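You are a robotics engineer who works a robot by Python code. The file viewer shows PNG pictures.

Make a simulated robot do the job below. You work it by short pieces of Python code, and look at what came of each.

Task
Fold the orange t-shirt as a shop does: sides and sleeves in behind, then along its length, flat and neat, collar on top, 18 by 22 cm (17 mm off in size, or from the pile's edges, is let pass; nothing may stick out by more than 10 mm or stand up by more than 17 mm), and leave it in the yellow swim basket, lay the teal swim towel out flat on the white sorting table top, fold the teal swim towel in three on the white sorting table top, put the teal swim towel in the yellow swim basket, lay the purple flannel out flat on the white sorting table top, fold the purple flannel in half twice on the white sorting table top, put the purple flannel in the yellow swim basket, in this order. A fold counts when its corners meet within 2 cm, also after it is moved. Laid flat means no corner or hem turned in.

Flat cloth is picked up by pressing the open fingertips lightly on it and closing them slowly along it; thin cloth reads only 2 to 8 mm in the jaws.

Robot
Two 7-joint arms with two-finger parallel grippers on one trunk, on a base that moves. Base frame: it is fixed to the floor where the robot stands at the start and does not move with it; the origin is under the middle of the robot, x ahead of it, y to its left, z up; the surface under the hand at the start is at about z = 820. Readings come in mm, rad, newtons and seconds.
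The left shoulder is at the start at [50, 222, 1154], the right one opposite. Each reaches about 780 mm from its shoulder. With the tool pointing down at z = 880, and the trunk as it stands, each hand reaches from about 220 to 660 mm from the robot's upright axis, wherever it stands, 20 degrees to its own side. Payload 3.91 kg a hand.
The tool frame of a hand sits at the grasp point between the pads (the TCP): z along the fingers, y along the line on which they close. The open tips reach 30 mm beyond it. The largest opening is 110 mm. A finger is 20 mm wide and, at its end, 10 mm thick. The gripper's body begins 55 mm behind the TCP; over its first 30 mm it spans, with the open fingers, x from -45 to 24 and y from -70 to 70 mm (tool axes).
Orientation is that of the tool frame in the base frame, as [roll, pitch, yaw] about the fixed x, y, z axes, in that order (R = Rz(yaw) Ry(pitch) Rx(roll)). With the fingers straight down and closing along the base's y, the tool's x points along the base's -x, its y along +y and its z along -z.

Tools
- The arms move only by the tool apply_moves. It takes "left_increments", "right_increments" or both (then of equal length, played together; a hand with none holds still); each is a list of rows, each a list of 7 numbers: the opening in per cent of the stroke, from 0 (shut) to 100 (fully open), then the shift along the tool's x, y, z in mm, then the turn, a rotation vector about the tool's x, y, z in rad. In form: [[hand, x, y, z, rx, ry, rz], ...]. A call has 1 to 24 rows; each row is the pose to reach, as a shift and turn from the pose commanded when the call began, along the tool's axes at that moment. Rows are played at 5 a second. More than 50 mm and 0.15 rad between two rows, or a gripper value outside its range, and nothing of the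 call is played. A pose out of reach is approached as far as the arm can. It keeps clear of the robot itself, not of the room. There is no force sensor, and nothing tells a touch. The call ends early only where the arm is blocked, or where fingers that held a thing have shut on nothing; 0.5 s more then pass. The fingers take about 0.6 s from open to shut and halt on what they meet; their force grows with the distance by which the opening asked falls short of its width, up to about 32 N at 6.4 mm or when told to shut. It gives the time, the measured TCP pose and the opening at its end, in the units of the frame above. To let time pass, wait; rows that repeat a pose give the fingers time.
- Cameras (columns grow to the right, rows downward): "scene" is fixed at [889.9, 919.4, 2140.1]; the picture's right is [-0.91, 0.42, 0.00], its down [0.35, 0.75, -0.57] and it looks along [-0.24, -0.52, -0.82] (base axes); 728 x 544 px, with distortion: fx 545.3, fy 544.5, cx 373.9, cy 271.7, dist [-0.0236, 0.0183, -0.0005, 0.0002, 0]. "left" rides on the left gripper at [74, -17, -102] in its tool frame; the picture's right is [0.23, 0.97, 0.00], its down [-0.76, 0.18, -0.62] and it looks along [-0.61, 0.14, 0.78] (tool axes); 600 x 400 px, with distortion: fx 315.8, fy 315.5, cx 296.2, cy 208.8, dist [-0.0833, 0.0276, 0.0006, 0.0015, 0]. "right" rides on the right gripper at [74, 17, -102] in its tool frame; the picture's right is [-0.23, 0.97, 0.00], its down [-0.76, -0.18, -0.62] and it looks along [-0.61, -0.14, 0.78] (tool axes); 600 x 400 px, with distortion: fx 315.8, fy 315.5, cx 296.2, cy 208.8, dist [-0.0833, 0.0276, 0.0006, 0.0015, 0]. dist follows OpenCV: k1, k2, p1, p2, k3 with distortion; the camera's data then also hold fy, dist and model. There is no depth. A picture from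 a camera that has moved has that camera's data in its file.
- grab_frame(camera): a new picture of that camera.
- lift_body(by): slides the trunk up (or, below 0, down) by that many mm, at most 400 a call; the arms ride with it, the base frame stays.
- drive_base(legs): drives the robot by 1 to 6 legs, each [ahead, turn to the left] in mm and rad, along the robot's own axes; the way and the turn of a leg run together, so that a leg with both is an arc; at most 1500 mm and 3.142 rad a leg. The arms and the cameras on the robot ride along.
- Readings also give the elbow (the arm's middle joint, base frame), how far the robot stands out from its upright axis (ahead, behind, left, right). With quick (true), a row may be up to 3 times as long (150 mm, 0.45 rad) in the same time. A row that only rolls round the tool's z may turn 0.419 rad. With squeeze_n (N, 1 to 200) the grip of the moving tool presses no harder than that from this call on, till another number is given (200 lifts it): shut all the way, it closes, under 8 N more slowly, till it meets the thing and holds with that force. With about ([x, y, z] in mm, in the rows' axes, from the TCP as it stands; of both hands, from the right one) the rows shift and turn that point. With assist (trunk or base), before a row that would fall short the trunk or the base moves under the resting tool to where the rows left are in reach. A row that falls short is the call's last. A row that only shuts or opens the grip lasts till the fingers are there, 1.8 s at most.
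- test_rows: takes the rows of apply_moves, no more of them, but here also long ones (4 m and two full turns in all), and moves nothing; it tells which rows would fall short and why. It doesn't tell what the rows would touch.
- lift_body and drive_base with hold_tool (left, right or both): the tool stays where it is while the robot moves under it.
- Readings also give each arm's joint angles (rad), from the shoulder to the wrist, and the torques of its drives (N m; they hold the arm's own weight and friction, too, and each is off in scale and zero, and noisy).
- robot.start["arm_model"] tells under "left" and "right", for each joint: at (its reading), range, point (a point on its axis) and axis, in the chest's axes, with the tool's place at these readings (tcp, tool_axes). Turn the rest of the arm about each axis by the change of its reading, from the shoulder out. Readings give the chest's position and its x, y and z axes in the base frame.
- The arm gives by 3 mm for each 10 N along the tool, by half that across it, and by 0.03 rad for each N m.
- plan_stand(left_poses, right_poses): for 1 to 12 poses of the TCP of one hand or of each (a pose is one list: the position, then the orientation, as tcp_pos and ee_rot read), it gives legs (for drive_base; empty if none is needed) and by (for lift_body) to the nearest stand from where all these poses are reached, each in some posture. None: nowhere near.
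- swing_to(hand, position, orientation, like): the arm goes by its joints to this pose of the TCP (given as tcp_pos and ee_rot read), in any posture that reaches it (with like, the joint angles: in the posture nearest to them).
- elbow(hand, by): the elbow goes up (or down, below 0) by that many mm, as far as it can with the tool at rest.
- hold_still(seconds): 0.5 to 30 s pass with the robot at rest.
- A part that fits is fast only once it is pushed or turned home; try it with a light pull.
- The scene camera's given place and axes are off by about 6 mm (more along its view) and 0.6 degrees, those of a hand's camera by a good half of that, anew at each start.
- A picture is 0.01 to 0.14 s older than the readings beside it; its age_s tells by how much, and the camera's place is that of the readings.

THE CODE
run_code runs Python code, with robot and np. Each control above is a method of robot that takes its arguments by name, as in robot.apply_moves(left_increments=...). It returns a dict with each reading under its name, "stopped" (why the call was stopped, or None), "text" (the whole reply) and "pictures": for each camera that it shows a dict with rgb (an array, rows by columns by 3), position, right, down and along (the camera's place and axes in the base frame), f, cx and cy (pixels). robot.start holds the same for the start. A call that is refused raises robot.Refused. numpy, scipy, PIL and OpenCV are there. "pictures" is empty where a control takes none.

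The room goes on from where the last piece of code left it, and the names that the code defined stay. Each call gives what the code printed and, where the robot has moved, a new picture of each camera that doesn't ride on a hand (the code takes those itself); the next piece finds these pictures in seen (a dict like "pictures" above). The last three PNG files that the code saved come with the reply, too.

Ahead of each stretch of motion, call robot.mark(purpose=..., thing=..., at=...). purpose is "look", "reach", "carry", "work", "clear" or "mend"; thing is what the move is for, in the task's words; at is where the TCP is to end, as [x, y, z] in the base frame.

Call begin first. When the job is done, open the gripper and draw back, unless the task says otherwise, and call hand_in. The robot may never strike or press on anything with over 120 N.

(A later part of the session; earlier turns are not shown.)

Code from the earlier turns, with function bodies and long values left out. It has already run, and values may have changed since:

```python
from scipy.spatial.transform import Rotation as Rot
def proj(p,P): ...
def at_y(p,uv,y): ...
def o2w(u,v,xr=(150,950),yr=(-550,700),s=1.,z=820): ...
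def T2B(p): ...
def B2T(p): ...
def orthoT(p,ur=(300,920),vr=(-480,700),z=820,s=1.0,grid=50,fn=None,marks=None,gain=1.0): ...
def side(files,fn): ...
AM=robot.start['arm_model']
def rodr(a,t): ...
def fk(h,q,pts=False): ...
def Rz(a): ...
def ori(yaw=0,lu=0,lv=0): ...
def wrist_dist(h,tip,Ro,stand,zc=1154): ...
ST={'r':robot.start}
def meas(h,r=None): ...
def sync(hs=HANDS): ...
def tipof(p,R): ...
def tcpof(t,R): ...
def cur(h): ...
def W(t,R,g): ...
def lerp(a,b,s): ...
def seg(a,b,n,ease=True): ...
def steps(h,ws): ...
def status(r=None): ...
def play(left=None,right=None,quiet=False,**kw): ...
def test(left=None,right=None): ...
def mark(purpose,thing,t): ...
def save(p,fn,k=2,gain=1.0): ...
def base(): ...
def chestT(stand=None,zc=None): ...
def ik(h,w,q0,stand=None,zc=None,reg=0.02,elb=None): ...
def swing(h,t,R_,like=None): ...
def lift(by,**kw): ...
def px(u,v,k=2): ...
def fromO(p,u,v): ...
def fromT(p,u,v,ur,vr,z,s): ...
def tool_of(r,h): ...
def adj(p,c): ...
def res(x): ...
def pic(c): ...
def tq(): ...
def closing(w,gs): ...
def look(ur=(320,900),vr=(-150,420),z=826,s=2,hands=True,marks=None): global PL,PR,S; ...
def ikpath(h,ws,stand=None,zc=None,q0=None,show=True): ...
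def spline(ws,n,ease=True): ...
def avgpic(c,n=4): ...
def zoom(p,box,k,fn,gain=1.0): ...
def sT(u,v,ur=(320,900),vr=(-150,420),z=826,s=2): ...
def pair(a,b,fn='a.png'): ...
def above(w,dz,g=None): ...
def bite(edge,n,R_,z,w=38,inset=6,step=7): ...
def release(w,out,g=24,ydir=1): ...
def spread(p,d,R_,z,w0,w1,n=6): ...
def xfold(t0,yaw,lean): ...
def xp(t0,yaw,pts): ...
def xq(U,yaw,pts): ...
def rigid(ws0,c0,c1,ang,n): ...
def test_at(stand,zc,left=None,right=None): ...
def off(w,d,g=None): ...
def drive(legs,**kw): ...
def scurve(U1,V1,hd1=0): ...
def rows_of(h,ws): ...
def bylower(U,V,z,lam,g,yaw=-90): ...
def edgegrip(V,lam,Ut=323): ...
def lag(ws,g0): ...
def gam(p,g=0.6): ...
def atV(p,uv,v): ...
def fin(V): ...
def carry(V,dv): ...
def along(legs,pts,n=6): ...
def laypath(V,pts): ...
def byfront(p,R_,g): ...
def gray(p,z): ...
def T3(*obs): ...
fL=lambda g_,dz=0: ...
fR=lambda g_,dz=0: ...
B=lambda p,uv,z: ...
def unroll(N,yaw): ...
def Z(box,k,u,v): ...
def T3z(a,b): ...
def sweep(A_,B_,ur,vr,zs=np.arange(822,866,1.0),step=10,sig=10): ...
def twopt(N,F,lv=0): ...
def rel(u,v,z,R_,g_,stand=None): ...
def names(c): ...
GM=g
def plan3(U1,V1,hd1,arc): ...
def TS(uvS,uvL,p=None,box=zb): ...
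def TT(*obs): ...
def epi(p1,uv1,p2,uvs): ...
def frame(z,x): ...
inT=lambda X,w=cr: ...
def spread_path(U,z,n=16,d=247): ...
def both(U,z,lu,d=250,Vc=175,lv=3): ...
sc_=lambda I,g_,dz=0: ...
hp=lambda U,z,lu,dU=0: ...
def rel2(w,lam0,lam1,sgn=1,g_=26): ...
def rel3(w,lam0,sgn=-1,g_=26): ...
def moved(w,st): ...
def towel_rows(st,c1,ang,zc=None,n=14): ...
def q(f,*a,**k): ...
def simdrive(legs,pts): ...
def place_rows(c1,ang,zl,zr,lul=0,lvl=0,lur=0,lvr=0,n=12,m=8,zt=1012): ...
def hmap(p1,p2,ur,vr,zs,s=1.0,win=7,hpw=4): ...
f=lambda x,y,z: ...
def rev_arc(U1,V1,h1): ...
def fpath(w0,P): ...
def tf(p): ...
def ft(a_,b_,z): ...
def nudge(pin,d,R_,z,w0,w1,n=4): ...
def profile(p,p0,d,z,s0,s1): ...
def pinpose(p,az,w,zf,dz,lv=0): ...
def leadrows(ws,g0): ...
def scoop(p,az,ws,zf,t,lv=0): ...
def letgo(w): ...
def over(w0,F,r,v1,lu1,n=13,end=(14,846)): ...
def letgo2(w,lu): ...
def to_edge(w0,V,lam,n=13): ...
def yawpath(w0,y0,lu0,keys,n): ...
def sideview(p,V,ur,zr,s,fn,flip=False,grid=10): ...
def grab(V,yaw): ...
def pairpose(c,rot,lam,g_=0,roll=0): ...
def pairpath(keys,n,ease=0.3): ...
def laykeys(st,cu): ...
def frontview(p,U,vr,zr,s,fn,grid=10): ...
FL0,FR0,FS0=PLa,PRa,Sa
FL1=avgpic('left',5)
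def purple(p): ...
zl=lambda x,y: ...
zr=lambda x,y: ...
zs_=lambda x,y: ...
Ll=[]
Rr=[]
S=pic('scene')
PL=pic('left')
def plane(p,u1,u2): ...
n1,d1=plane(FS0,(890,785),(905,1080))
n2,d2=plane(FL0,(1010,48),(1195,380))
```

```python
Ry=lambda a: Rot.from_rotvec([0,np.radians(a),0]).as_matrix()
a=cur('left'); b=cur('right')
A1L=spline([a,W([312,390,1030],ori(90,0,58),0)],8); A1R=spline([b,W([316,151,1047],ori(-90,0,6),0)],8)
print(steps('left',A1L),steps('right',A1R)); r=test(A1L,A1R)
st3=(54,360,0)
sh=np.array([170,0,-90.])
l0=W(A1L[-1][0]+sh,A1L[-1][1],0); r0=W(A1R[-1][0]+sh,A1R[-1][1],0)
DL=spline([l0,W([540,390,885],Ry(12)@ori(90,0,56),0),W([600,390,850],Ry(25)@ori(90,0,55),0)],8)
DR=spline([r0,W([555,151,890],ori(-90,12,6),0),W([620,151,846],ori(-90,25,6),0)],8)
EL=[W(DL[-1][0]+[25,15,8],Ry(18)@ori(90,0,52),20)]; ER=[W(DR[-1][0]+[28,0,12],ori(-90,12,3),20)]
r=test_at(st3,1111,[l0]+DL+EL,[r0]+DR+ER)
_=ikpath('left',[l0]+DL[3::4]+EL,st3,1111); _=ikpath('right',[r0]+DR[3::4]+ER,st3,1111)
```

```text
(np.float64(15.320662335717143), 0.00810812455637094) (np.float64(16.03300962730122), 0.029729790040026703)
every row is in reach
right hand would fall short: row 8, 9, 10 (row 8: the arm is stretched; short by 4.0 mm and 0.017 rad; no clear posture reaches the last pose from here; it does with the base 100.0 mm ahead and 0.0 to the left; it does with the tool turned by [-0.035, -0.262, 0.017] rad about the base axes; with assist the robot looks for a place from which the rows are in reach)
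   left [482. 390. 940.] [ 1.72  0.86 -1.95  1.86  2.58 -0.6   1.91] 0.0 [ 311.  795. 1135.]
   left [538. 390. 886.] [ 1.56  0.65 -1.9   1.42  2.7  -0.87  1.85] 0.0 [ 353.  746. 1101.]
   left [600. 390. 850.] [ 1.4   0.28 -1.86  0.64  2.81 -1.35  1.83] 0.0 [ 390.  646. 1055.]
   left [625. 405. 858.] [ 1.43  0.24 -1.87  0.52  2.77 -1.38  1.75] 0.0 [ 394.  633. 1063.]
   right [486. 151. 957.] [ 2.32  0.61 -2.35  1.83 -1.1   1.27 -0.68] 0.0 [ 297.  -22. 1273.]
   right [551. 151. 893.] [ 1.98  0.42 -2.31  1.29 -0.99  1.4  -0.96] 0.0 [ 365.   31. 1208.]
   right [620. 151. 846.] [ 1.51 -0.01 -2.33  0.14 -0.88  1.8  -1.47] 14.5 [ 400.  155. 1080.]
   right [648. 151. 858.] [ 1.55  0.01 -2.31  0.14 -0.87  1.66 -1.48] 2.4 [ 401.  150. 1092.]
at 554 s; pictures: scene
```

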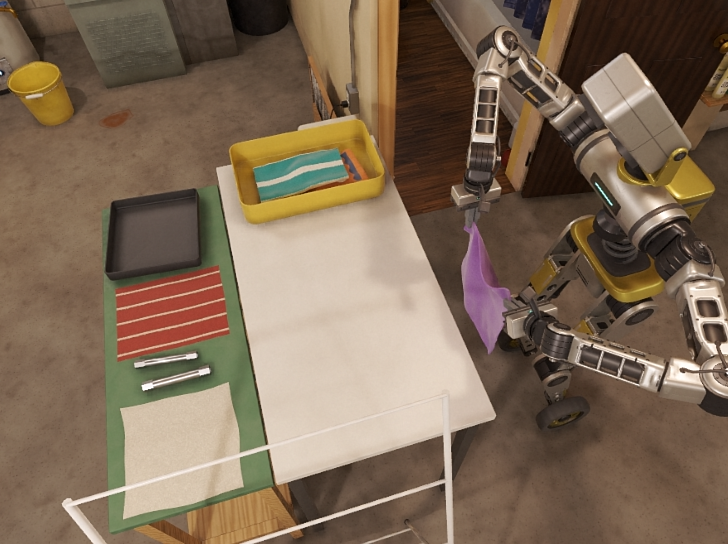

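```python
st3=(69,360,0); sh=np.array([185,0,-90.])
l0=W(A1L[-1][0]+sh,A1L[-1][1],0); r0=W(A1R[-1][0]+sh,A1R[-1][1],0)
DL=spline([l0,W([548,390,885],Ry(12)@ori(90,0,56),0),W([600,390,850],Ry(25)@ori(90,0,55),0)],8)
DR=spline([r0,W([562,151,890],ori(-90,8,6),0),W([620,151,846],ori(-90,17,6),0)],8)
EL=[W(DL[-1][0]+[25,15,8],Ry(18)@ori(90,0,52),20)]; ER=[W(DR[-1][0]+[26,0,12],ori(-90,8,3),20)]
r=test_at(st3,1111,[l0]+DL+EL,[r0]+DR+ER)
r=test_at(st3,1111,[l0,W([600,390,900],ori(40,0,20),0),W([600,390,900],ori(-30),0),W([615,390,822],ori(-90),0),W([480,390,950],ori(-90,-12),0),W([375,390,846],ori(-90,-30),0),W([340,390,855],ori(-90,-20),0)],
 [r0,r0,r0,W([615,151,822],ori(-90),0),W([480,151,950],ori(-90,-12),0),W([375,151,846],ori(-90,-30),0),W([340,151,855],ori(-90,-20),0)])
```

```text
every row is in reach
right hand would fall short: row 6, 7 (row 6: joint 4 at its end (1 is at the shoulder); short by 68.0 mm and 0.14 rad; the last pose is in reach with the trunk moved by -250.0 mm; with assist the robot looks for a place from which the rows are in reach)
at 554 s; pictures: scene
```

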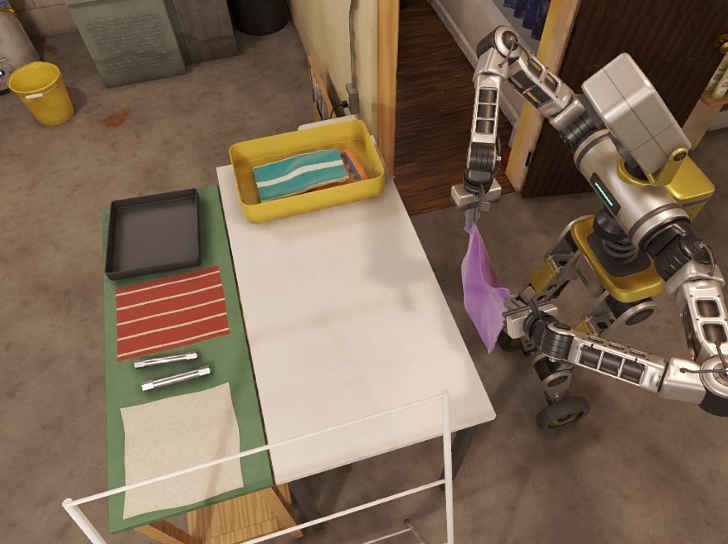

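```python
mark('work','purple flannel',[610,270,848])
r=play(A1L,A1R)
print(r['left_gripper_width'],r['right_gripper_width'])
if min(r['left_gripper_width'],r['right_gripper_width'])>1.5:
    r=lift(-90); r=drive([[185,np.radians(-base()[2])]]); status()
    look(ur=(280,680),vr=(80,470),z=826,s=2.5)
```

```text
left tip [ 312.1  390.2 1029.8] err [ 0.1  0.2 -0.2] rot err 0.004 w 3.0 q [ 1.65  0.88 -1.85  1.86  2.48 -0.64  1.98] elbow [ 139.  798. 1211.]
right tip [ 316.2  151.7 1046.6] err [ 0.2  0.7 -0.4] rot err 0.004 w 3.0 q [ 2.21  0.68 -2.19  1.83 -1.2   1.38 -0.63] elbow [ 133.  -39. 1336.]
t 557.0 chest [-116.  359. 1201.] stopped None
3.0 3.0
base [6.92e+01 3.58e+02 2.00e-01] None
left tip [498.3 390.7 939.8] err [0. 0. 0.] rot err 0.0 w 3.0 q [ 1.65  0.88 -1.85  1.87  2.48 -0.64  1.99] elbow [ 324.  799. 1121.]
right tip [503.5 152.8 957. ] err [0. 0. 0.] rot err 0.0 w 3.0 q [ 2.21  0.68 -2.19  1.83 -1.19  1.38 -0.63] elbow [ 321.  -38. 1246.]
t 560.7 chest [  71.  359. 1111.] stopped None
at 561 s; pictures: scene, b.png, c.png, a.png
```

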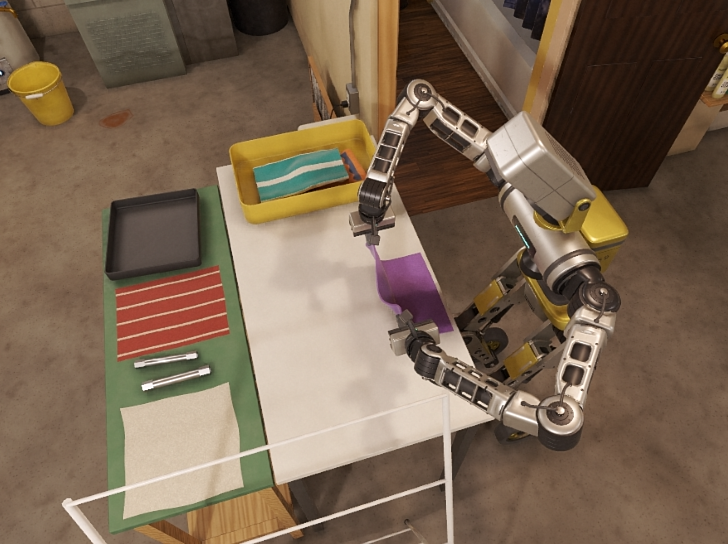

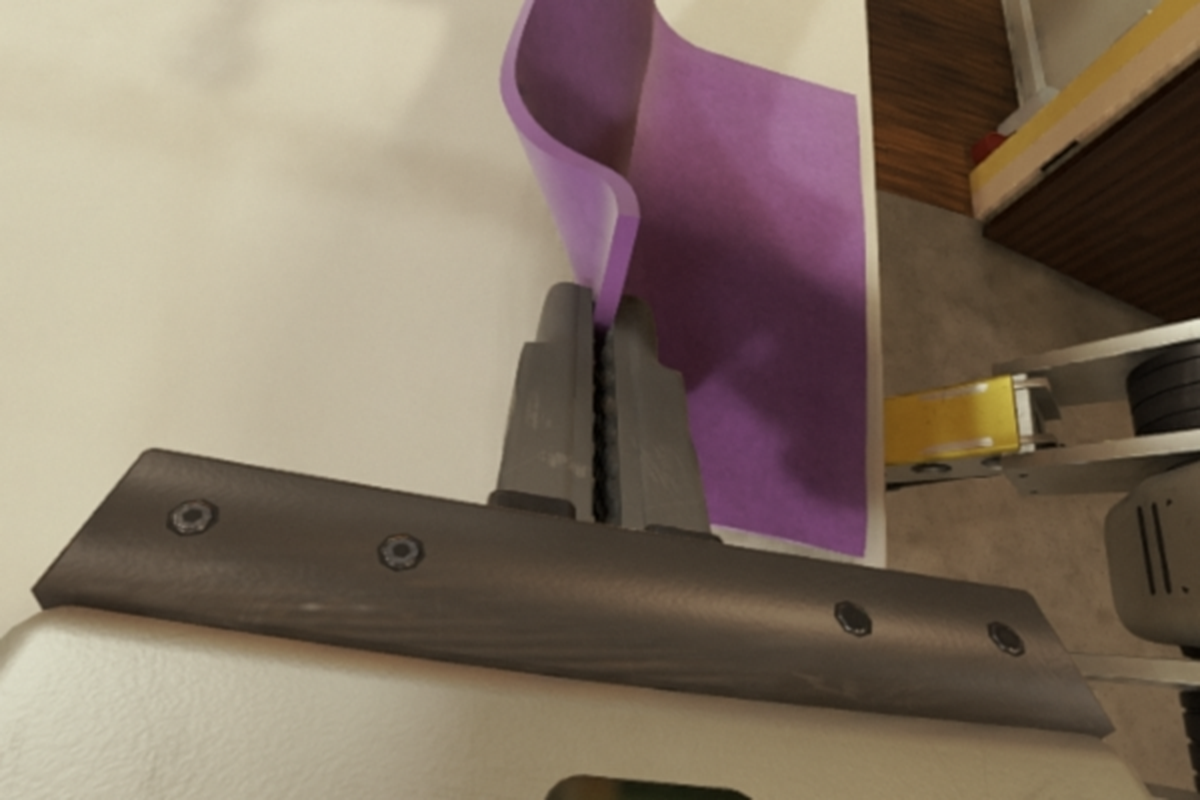

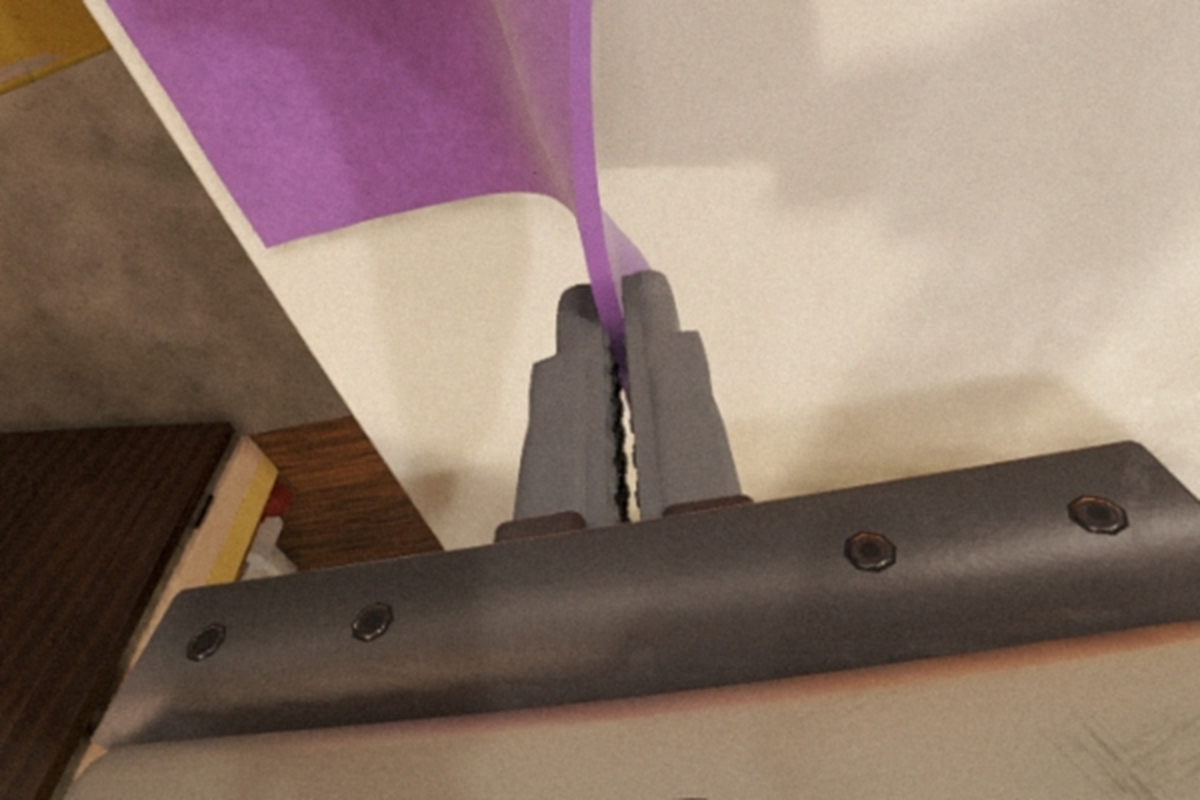

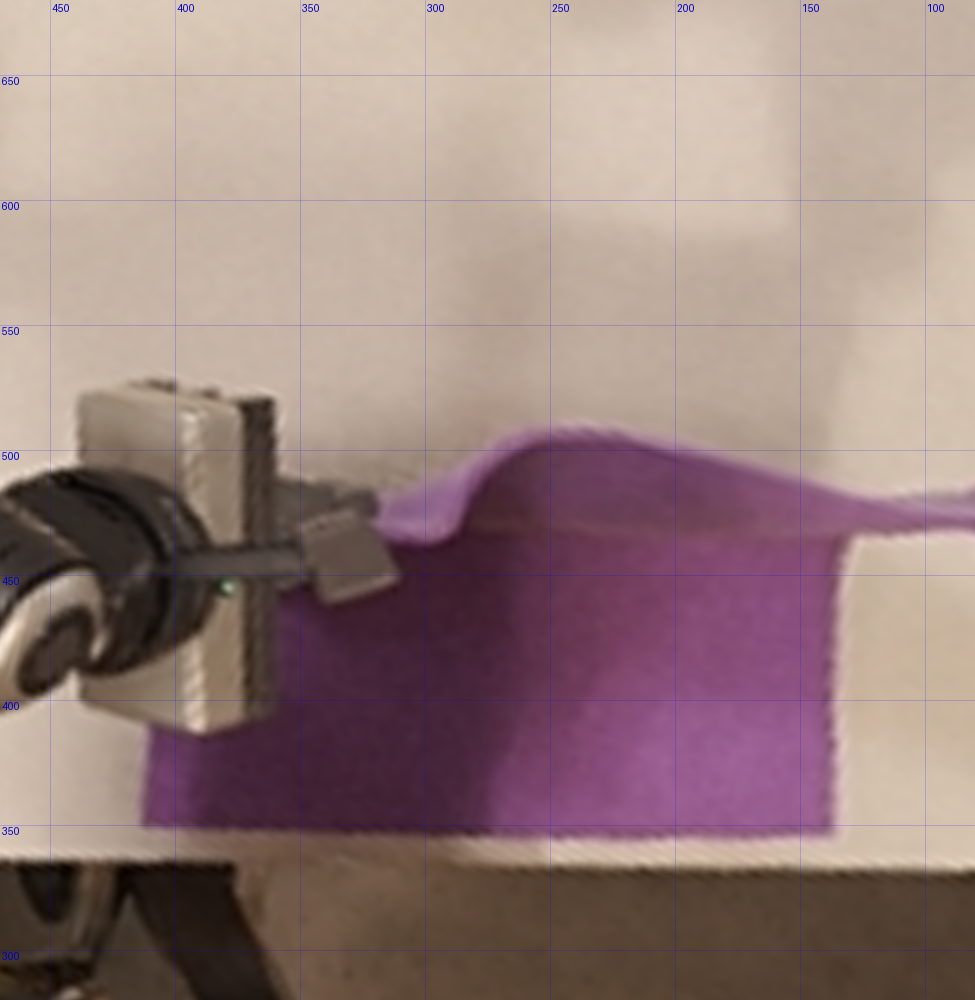

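```python
l0=cur('left'); r0=cur('right')
DL=spline([l0,W([550,391,890],Ry(12)@ori(90,0,57),0),W([598,391,850],Ry(25)@ori(90,0,55),0)],8)
DR=spline([r0,W([562,151,898],ori(-90,8,6),0),W([620,150,846],ori(-90,17,6),0)],8)
print(steps('left',DL),steps('right',DR))
r=play(DL,DR)
look(ur=(280,680),vr=(80,470),z=826,s=2.5)
```

```text
(np.float64(21.87358400990441), 0.07196758228950967) (np.float64(26.12566044790633), 0.04884504518622478)
left tip [597.3 391.5 850.5] err [-0.7  0.5  0.5] rot err 0.004 w 3.0 q [ 1.27  0.4  -1.5   0.86  2.45 -1.31  1.99] elbow [ 390.  681. 1029.]
right tip [619.8 149.3 846.9] err [-0.2 -0.7  0.9] rot err 0.005 w 3.0 q [ 1.66  0.22 -2.17  0.68 -1.04  1.6  -1.21] elbow [ 416.   90. 1126.]
t 564.4 chest [  71.  359. 1111.] stopped None
at 565 s; pictures: scene, b.png, c.png, a.png
```

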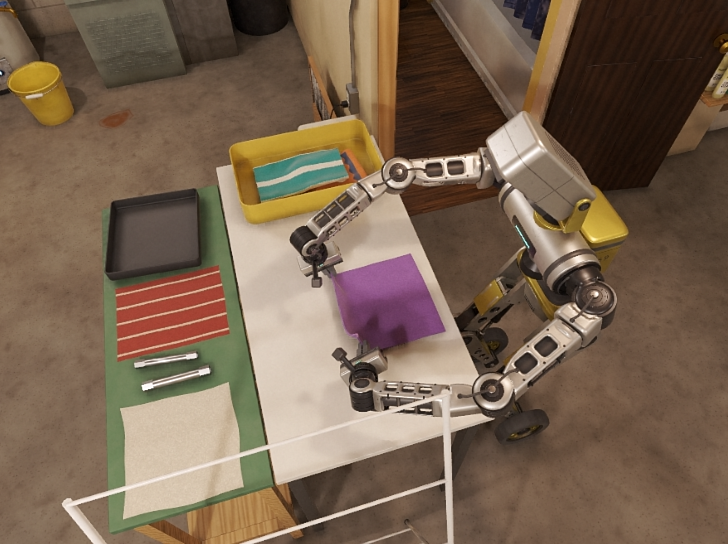

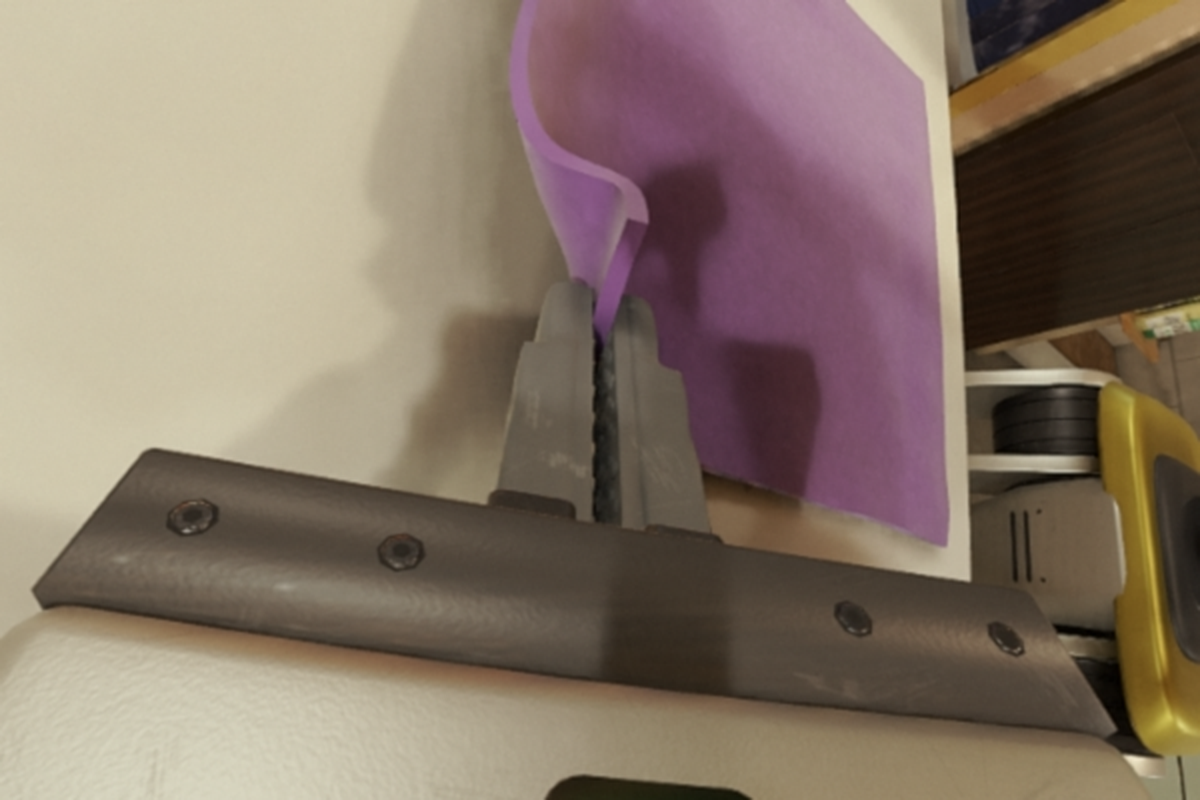

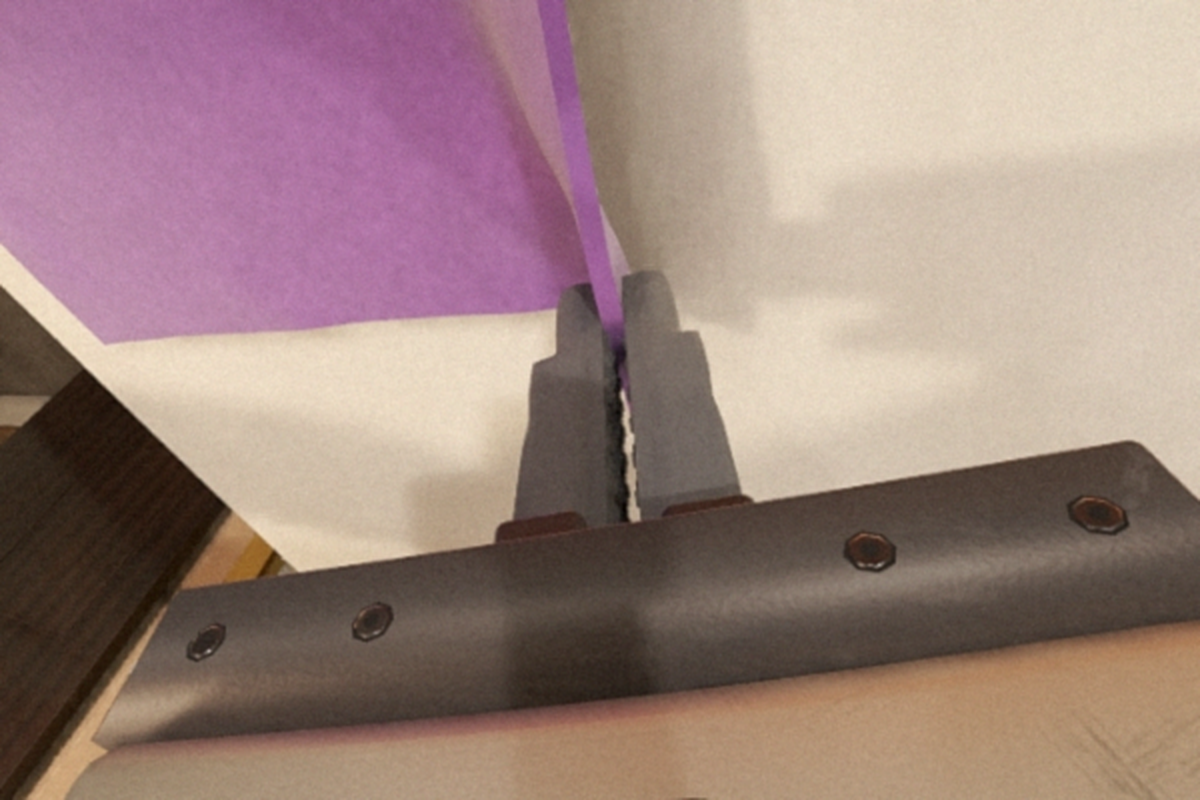

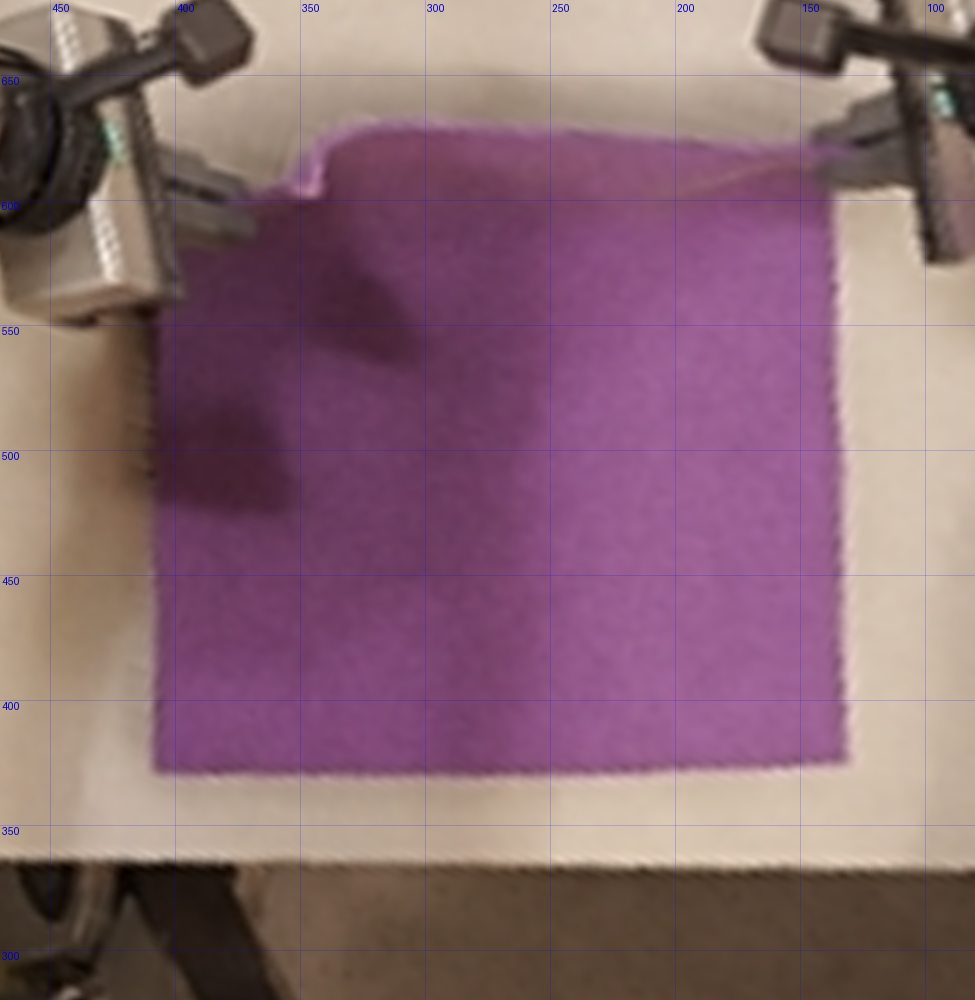

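```python
l0=cur('left'); r0=cur('right'); tl=l0[0]; tr_=r0[0]
EL=[W(tl+[2,0,1],l0[1],16),W(tl+[12,2,1],Ry(23)@ori(90,0,55),22),W(tl+[25,8,3],Ry(19)@ori(90,0,53),22),W(tl+[33,18,14],Ry(14)@ori(90,0,48),24)]
EL+=spline([EL[-1],W([630,408,895],ori(90,3,28),32),W([622,392,895],ori(90,0,4),38)],7)
ER=[W(tr_+[2,0,1],r0[1],16),W(tr_+[10,0,2],ori(-90,14,6),22),W(tr_+[20,0,6],ori(-90,9,5),22),W(tr_+[26,0,16],ori(-90,4,4),24)]
ER+=spline([ER[-1],W([640,150,890],ori(-90,0,1),32),W([624,152,895],ori(-90,0,0),38)],7)
print(steps('left',EL),steps('right',ER))
r=test(EL,ER)
if 'every row' in r['text'] and steps('left',EL)[1]<0.15:
    mark('clear','purple flannel',(EL[-1][0]+ER[-1][0])/2)
    r=play(EL,ER)
    look(ur=(320,720),vr=(80,470),z=825,s=2.5)
```

```text
(np.float64(17.260279859264077), 0.1486205423615256) (np.float64(10.895052820210747), 0.088983572803839)
every row is in reach
left tip [621.3 392.2 895.1] err [-0.7  0.2  0.1] rot err 0.006 w 37.0 q [ 1.73  0.15 -1.87  1.03  1.89 -1.36  2.4 ] elbow [ 415.  607. 1153.]
right tip [623.2 151.3 895.6] err [-0.8 -0.7  0.6] rot err 0.007 w 38.9 q [ 1.89  0.49 -2.15  1.23 -1.16  1.29 -0.97] elbow [ 381.   10. 1188.]
t 567.4 chest [  71.  359. 1112.] stopped None
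at 567 s; pictures: scene, b.png, c.png, a.png
```

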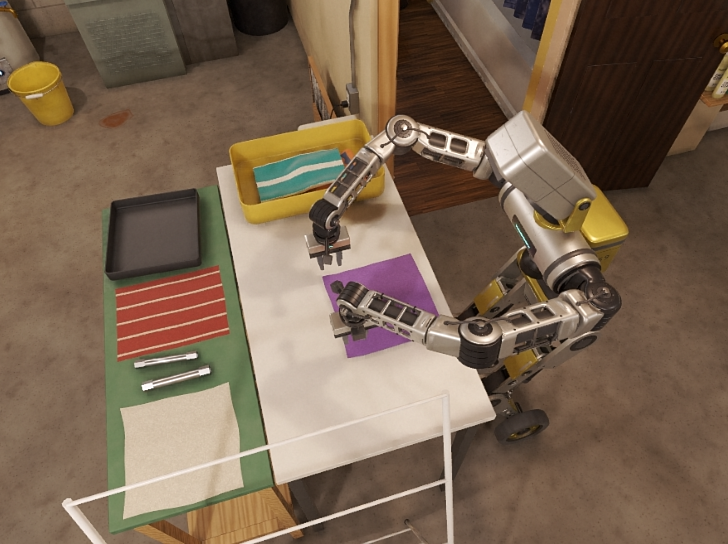

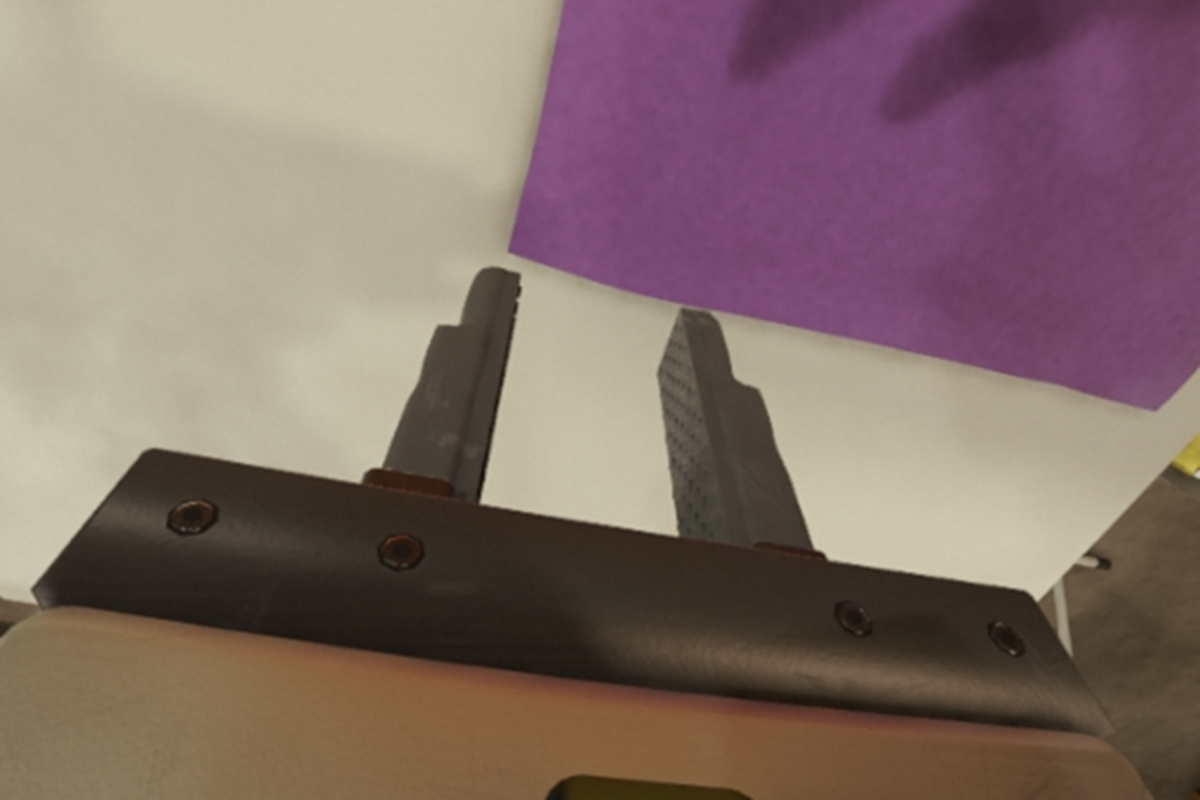

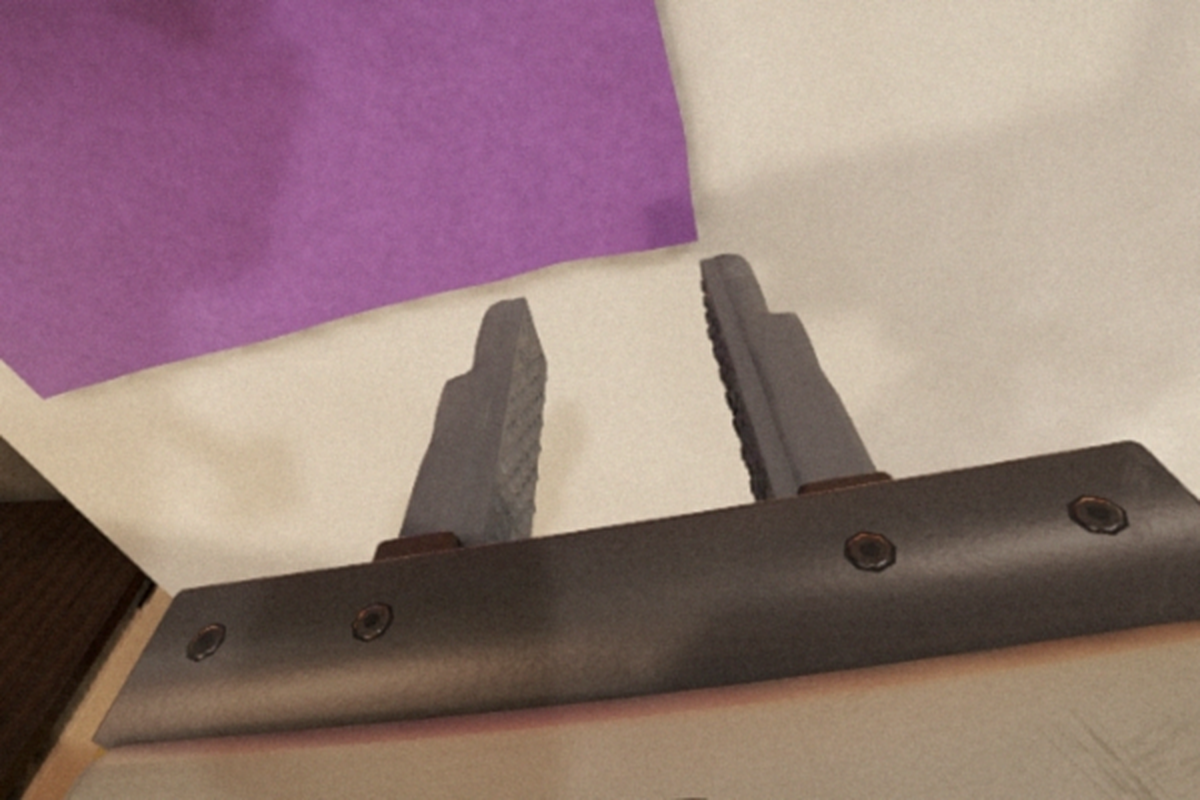

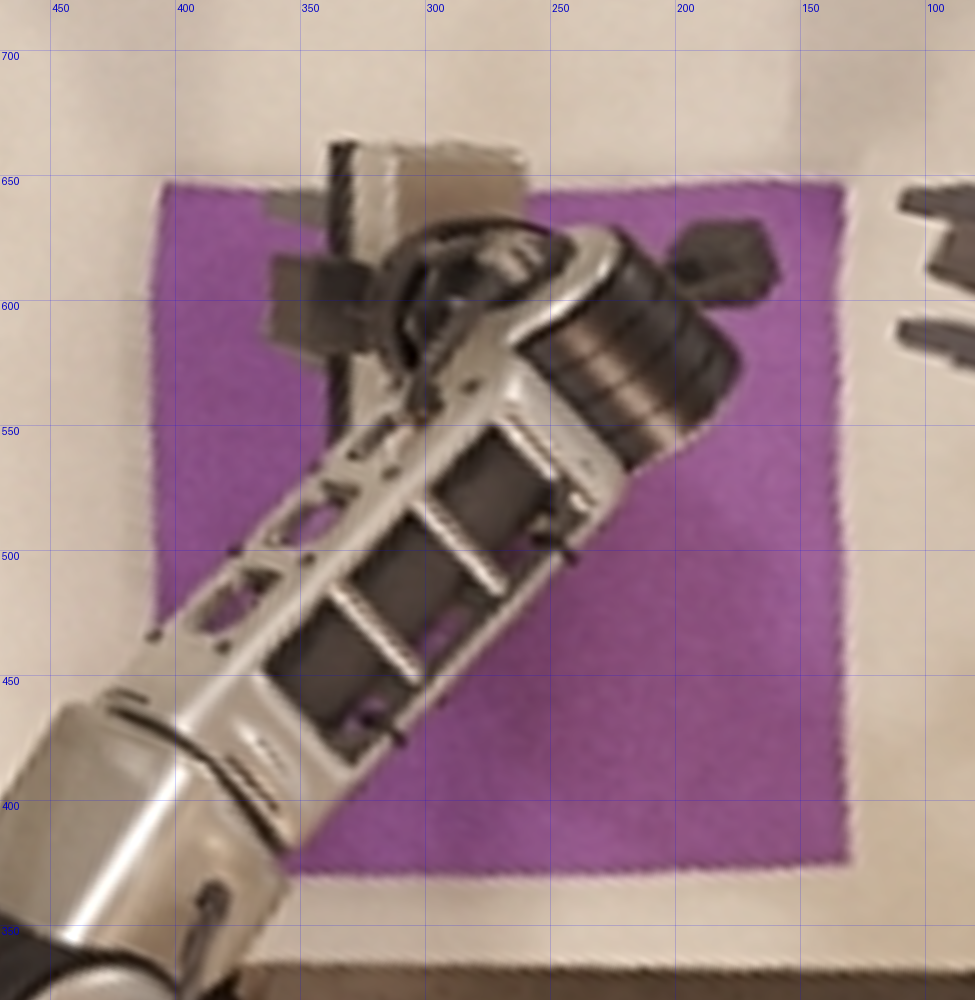

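```python
r=robot.hold_still(seconds=2.0); ST['r']=r
PL=pic('left'); PR=pic('right')
FC={'lf':B(PL,(509,252),824),'ln':B(PL,(1155,410),824),'rf':B(PR,(697,239),824),'rn':B(PR,(45,399),824)}
print(FC)
print([B(PL,p,824) for p in [(562,5),(535,135),(610,287),(800,331)]],[B(PR,p,824) for p in [(656,5),(684,130),(560,265),(350,316)]])
# pieces of earlier fold code, for reference
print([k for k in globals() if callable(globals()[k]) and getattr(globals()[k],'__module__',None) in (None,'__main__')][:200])
```

```text
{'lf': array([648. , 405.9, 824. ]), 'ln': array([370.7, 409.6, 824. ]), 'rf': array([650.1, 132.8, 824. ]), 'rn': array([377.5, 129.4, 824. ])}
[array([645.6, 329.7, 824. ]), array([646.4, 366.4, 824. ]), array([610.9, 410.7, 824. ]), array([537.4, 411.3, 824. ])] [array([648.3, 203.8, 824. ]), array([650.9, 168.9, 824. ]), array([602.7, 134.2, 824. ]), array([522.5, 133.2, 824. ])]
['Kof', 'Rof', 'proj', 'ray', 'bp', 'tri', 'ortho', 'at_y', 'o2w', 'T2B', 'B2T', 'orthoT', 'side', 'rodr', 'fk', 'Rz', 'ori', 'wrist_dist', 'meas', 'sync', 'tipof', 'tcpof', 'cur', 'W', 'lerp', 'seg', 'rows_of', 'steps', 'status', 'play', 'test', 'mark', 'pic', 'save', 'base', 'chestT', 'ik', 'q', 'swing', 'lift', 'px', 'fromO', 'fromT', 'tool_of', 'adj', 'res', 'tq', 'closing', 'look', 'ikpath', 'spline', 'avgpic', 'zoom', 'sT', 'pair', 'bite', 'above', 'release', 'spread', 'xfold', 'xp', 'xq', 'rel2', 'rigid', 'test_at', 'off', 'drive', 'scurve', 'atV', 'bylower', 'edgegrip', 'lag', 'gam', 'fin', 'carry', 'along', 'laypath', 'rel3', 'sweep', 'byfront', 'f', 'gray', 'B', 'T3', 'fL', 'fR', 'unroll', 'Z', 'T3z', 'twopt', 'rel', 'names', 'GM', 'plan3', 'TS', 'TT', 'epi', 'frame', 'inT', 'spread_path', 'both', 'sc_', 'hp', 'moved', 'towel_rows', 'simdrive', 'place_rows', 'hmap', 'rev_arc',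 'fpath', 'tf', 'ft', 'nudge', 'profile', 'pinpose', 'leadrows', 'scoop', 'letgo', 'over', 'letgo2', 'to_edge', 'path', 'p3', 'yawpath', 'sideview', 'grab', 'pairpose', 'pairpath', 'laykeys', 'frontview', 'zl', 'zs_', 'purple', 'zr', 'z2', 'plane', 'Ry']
at 569 s; pictures: scene
```

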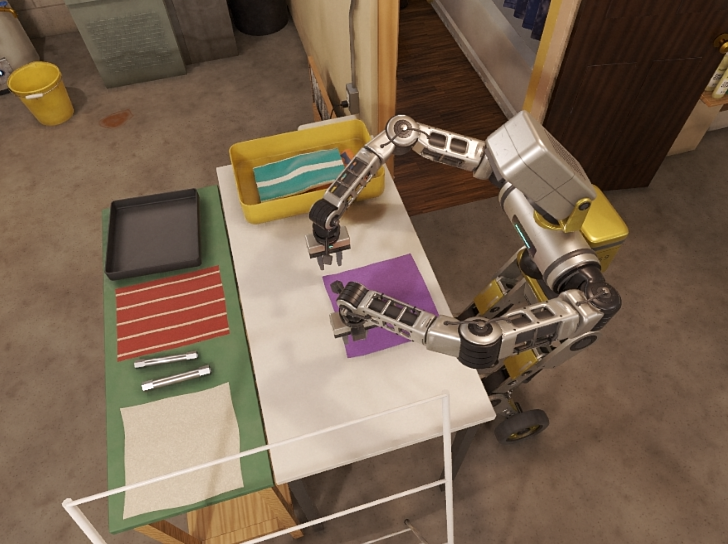

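```python
RLv=ori(90); RRv=ori(-90)
lL,rowsL=bite((647,391),(1,0),RLv,821,w=38,inset=7)
lR,rowsR=bite((650.5,149),(1,0),RRv,821,w=38,inset=7)
apL=spline([cur('left'),W(lL[0]+[0,0,22],RLv,38),lL],5); apR=spline([cur('right'),W(lR[0]+[0,0,22],RRv,38),lR],5)
print(steps('left',apL+rowsL),steps('right',apR+rowsR))
r=test(apL+rowsL,apR+rowsR)
if 'every row' in r['text']:
    mark('reach','purple flannel',(lL[0]+lR[0])/2)
    r=play(apL+rowsL,apR+rowsR)
    look(ur=(320,720),vr=(80,470),z=825,s=2.5)
```

```text
(np.float64(18.410900415888612), 0.023185107495558497) (np.float64(18.443678270800813), 2.220463056780315e-16)
every row is in reach
left tip [603.3 390.6 824. ] err [ 0.3 -0.4  2.5] rot err 0.007 w 4.4 q [ 1.64  0.12 -1.97  1.08  1.83 -1.26  2.49] elbow [ 419.  598. 1125.]
right tip [606.6 149.6 825.3] err [0.1 0.6 3.8] rot err 0.007 w 4.1 q [ 1.8   0.51 -2.21  1.31 -1.21  1.13 -0.92] elbow [ 384.    5. 1160.]
t 573.0 chest [  71.  359. 1111.] stopped None
at 573 s; pictures: scene, b.png, c.png, a.png
```

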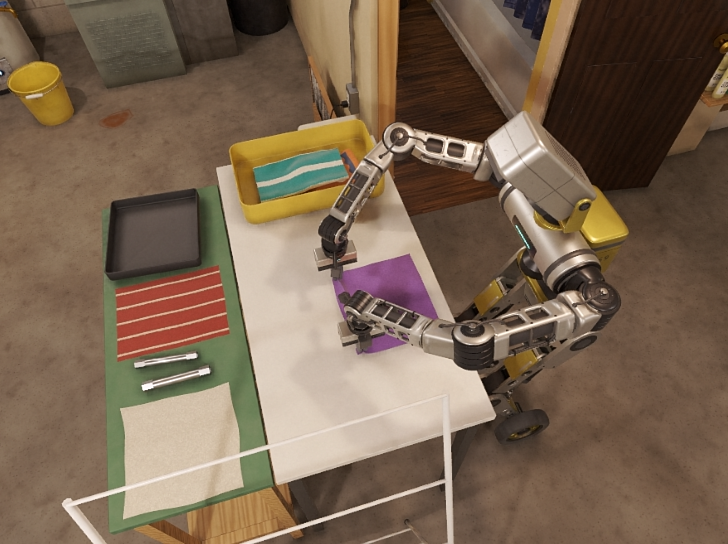

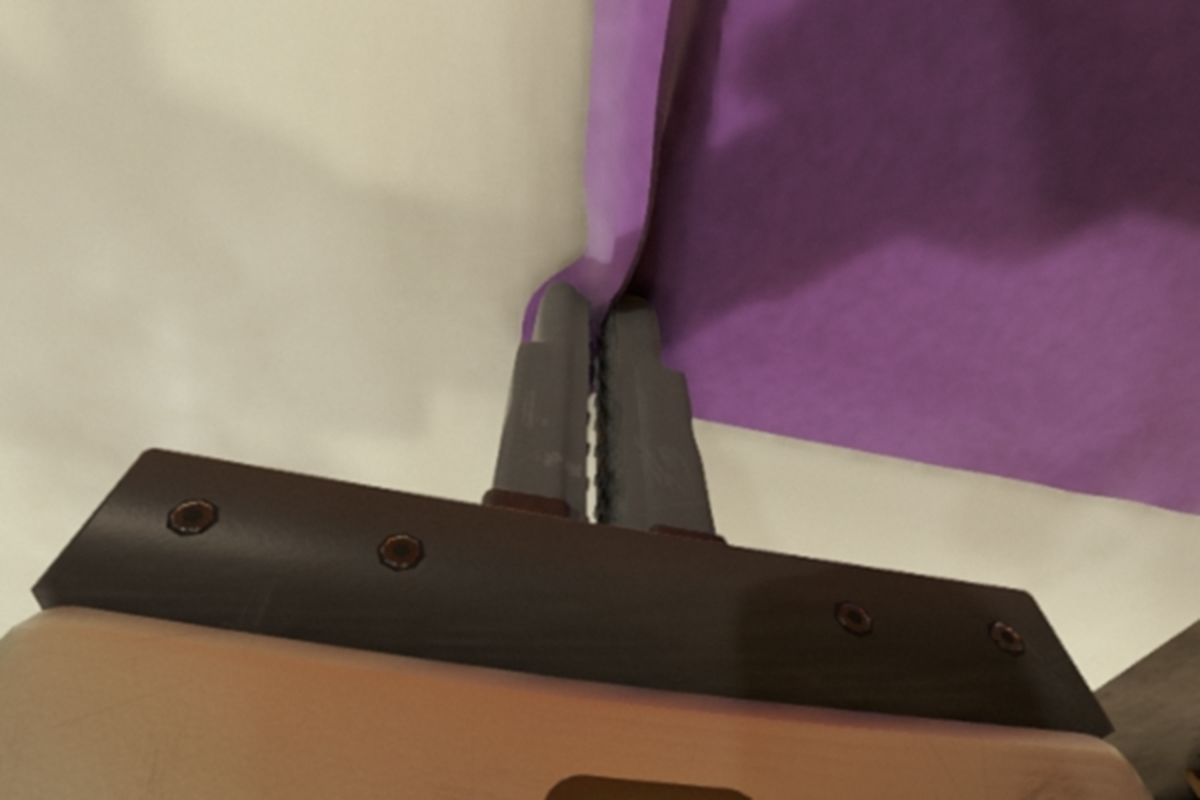

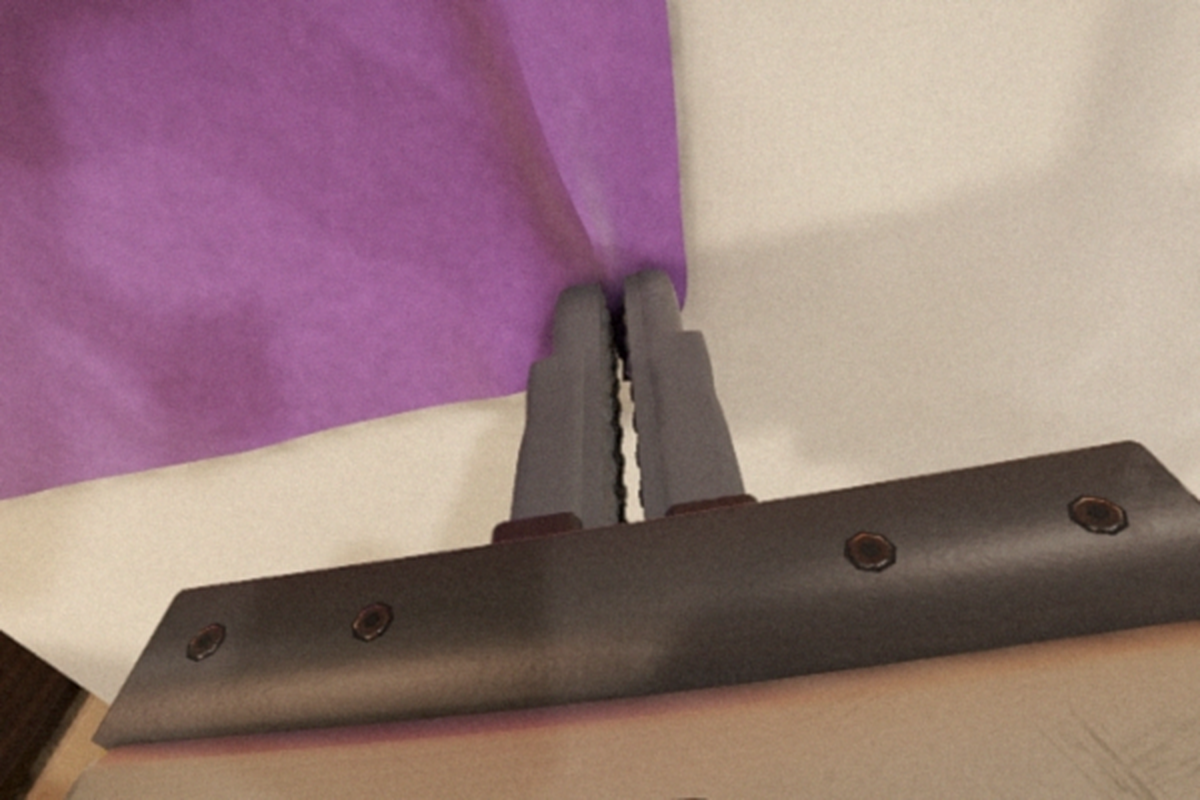

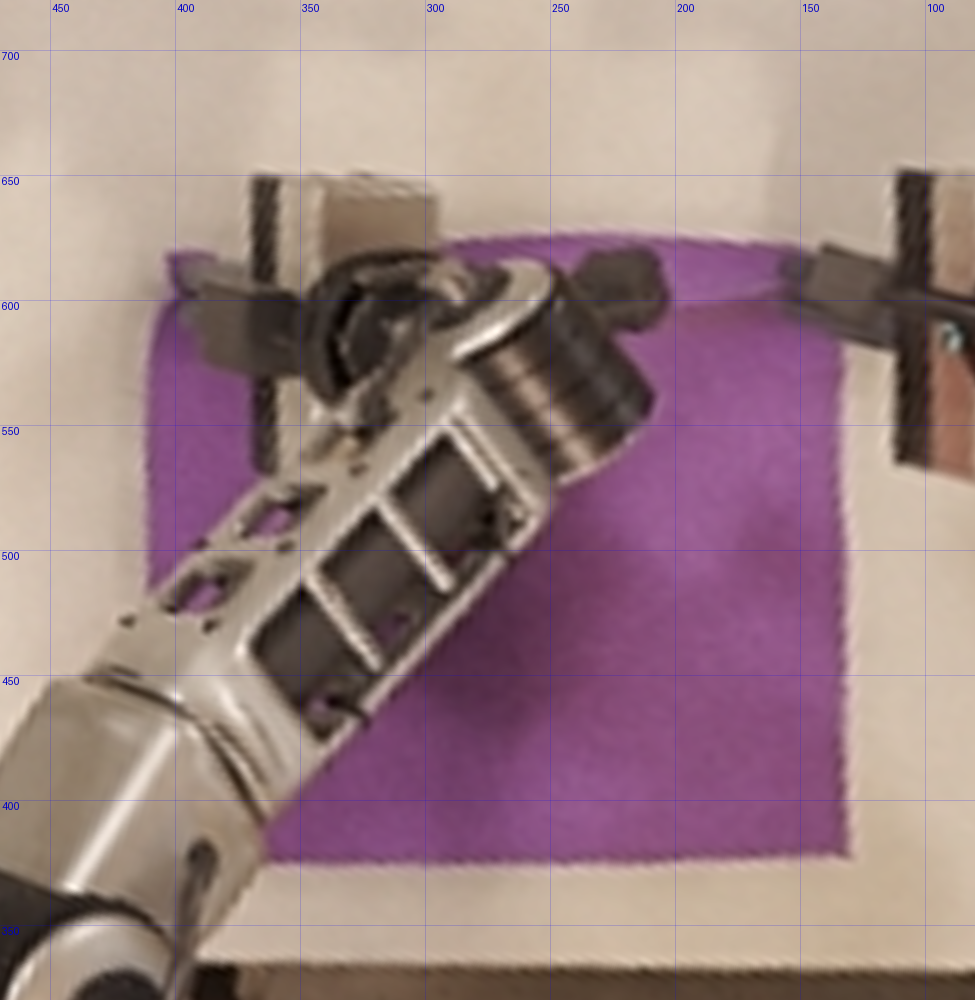

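```python
def flip_back(w0,yaw,v1):
    u0=w0[0][0]; v0=w0[0][1]
    ks=[(u0-8,850,-3,0.1),(578,892,-7,0.3),(522,916,-13,0.55),(468,893,-19,0.8),(440,862,-22,1.0)]
    return spline([w0]+[W([u,v0+(v1-v0)*f,z],ori(yaw,lu),0) for u,z,lu,f in ks],12)
FL_=flip_back(cur('left'),90,394); FR_=[off(w,[3,0,0],0) for w in flip_back(cur('right'),-90,146)]
print(steps('left',FL_),steps('right',FR_))
tailL=[W([427,394,846],ori(90,-24),0),W([397,394,858],ori(90,-15),20)]; tailR=[W([430,146,846],ori(-90,-24),0),W([400,146,858],ori(-90,-15),20)]
r=test(FL_+tailL,FR_+tailR)
```

```text
(np.float64(27.57354675033307), 0.04196163259702004) (np.float64(27.373484415604064), 0.04213117729807844)
left hand would fall short: row 13, 14 (row 13: joint 6, 7 at its end (1 is at the shoulder); short by 22.0 mm and 0.035 rad; another posture of the arm reaches the last pose; with assist the robot looks for a place from which the rows are in reach)
at 573 s; pictures: scene
```

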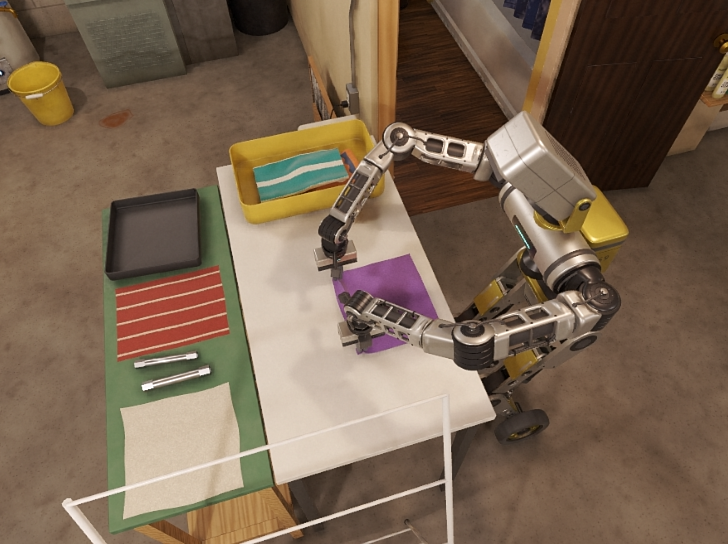

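```python
import io,contextlib
def tt(f,*a):
    s_=io.StringIO()
    with contextlib.redirect_stdout(s_): r_=f(*a)
    return r_['text'][:170]
for lu,yaw,lv in ((-15,90,0),(-24,80,0),(-24,90,10),(-24,84,8),(-20,85,5)):
    L_=[cur('left'),W([578,392,892],ori(90,-5),0),W([522,393,916],ori((90+yaw)/2,lu/2,lv/2),0),W([468,394,893],ori(yaw,lu*.8,lv),0),W([427,394,846],ori(yaw,lu,lv),0),W([397,394,858],ori(yaw,lu+9,lv),20)]
    print(lu,yaw,lv,tt(test,L_,None))
for Ub in (-45,-130):
    L_=[W([468+69-Ub-113,394,900],ori(90,-8),0),W([468,394,893],ori(90,-19),0),W([427,394,846],ori(90,-26),0),W([397,394,858],ori(90,-17),20)]
    print(Ub,tt(test_at,(Ub,358,0),1111,L_,None))
```

```text
-15 90 0 left hand would fall short: row 6 (row 6: joint 6, 7 at its end (1 is at the shoulder); short by 30.0 mm and 0.14 rad; another posture of the arm reaches the last pose; w
-24 80 0 every row is in reach
-24 90 10 every row is in reach
-24 84 8 every row is in reach
-20 85 5 every row is in reach
-45 every row is in reach
-130 left hand would fall short: row 1 (row 1: the arm is stretched; short by 63.0 mm and 0.052 rad; another posture of the arm reaches the last pose; with assist the robot lo
at 573 s; pictures: scene
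```

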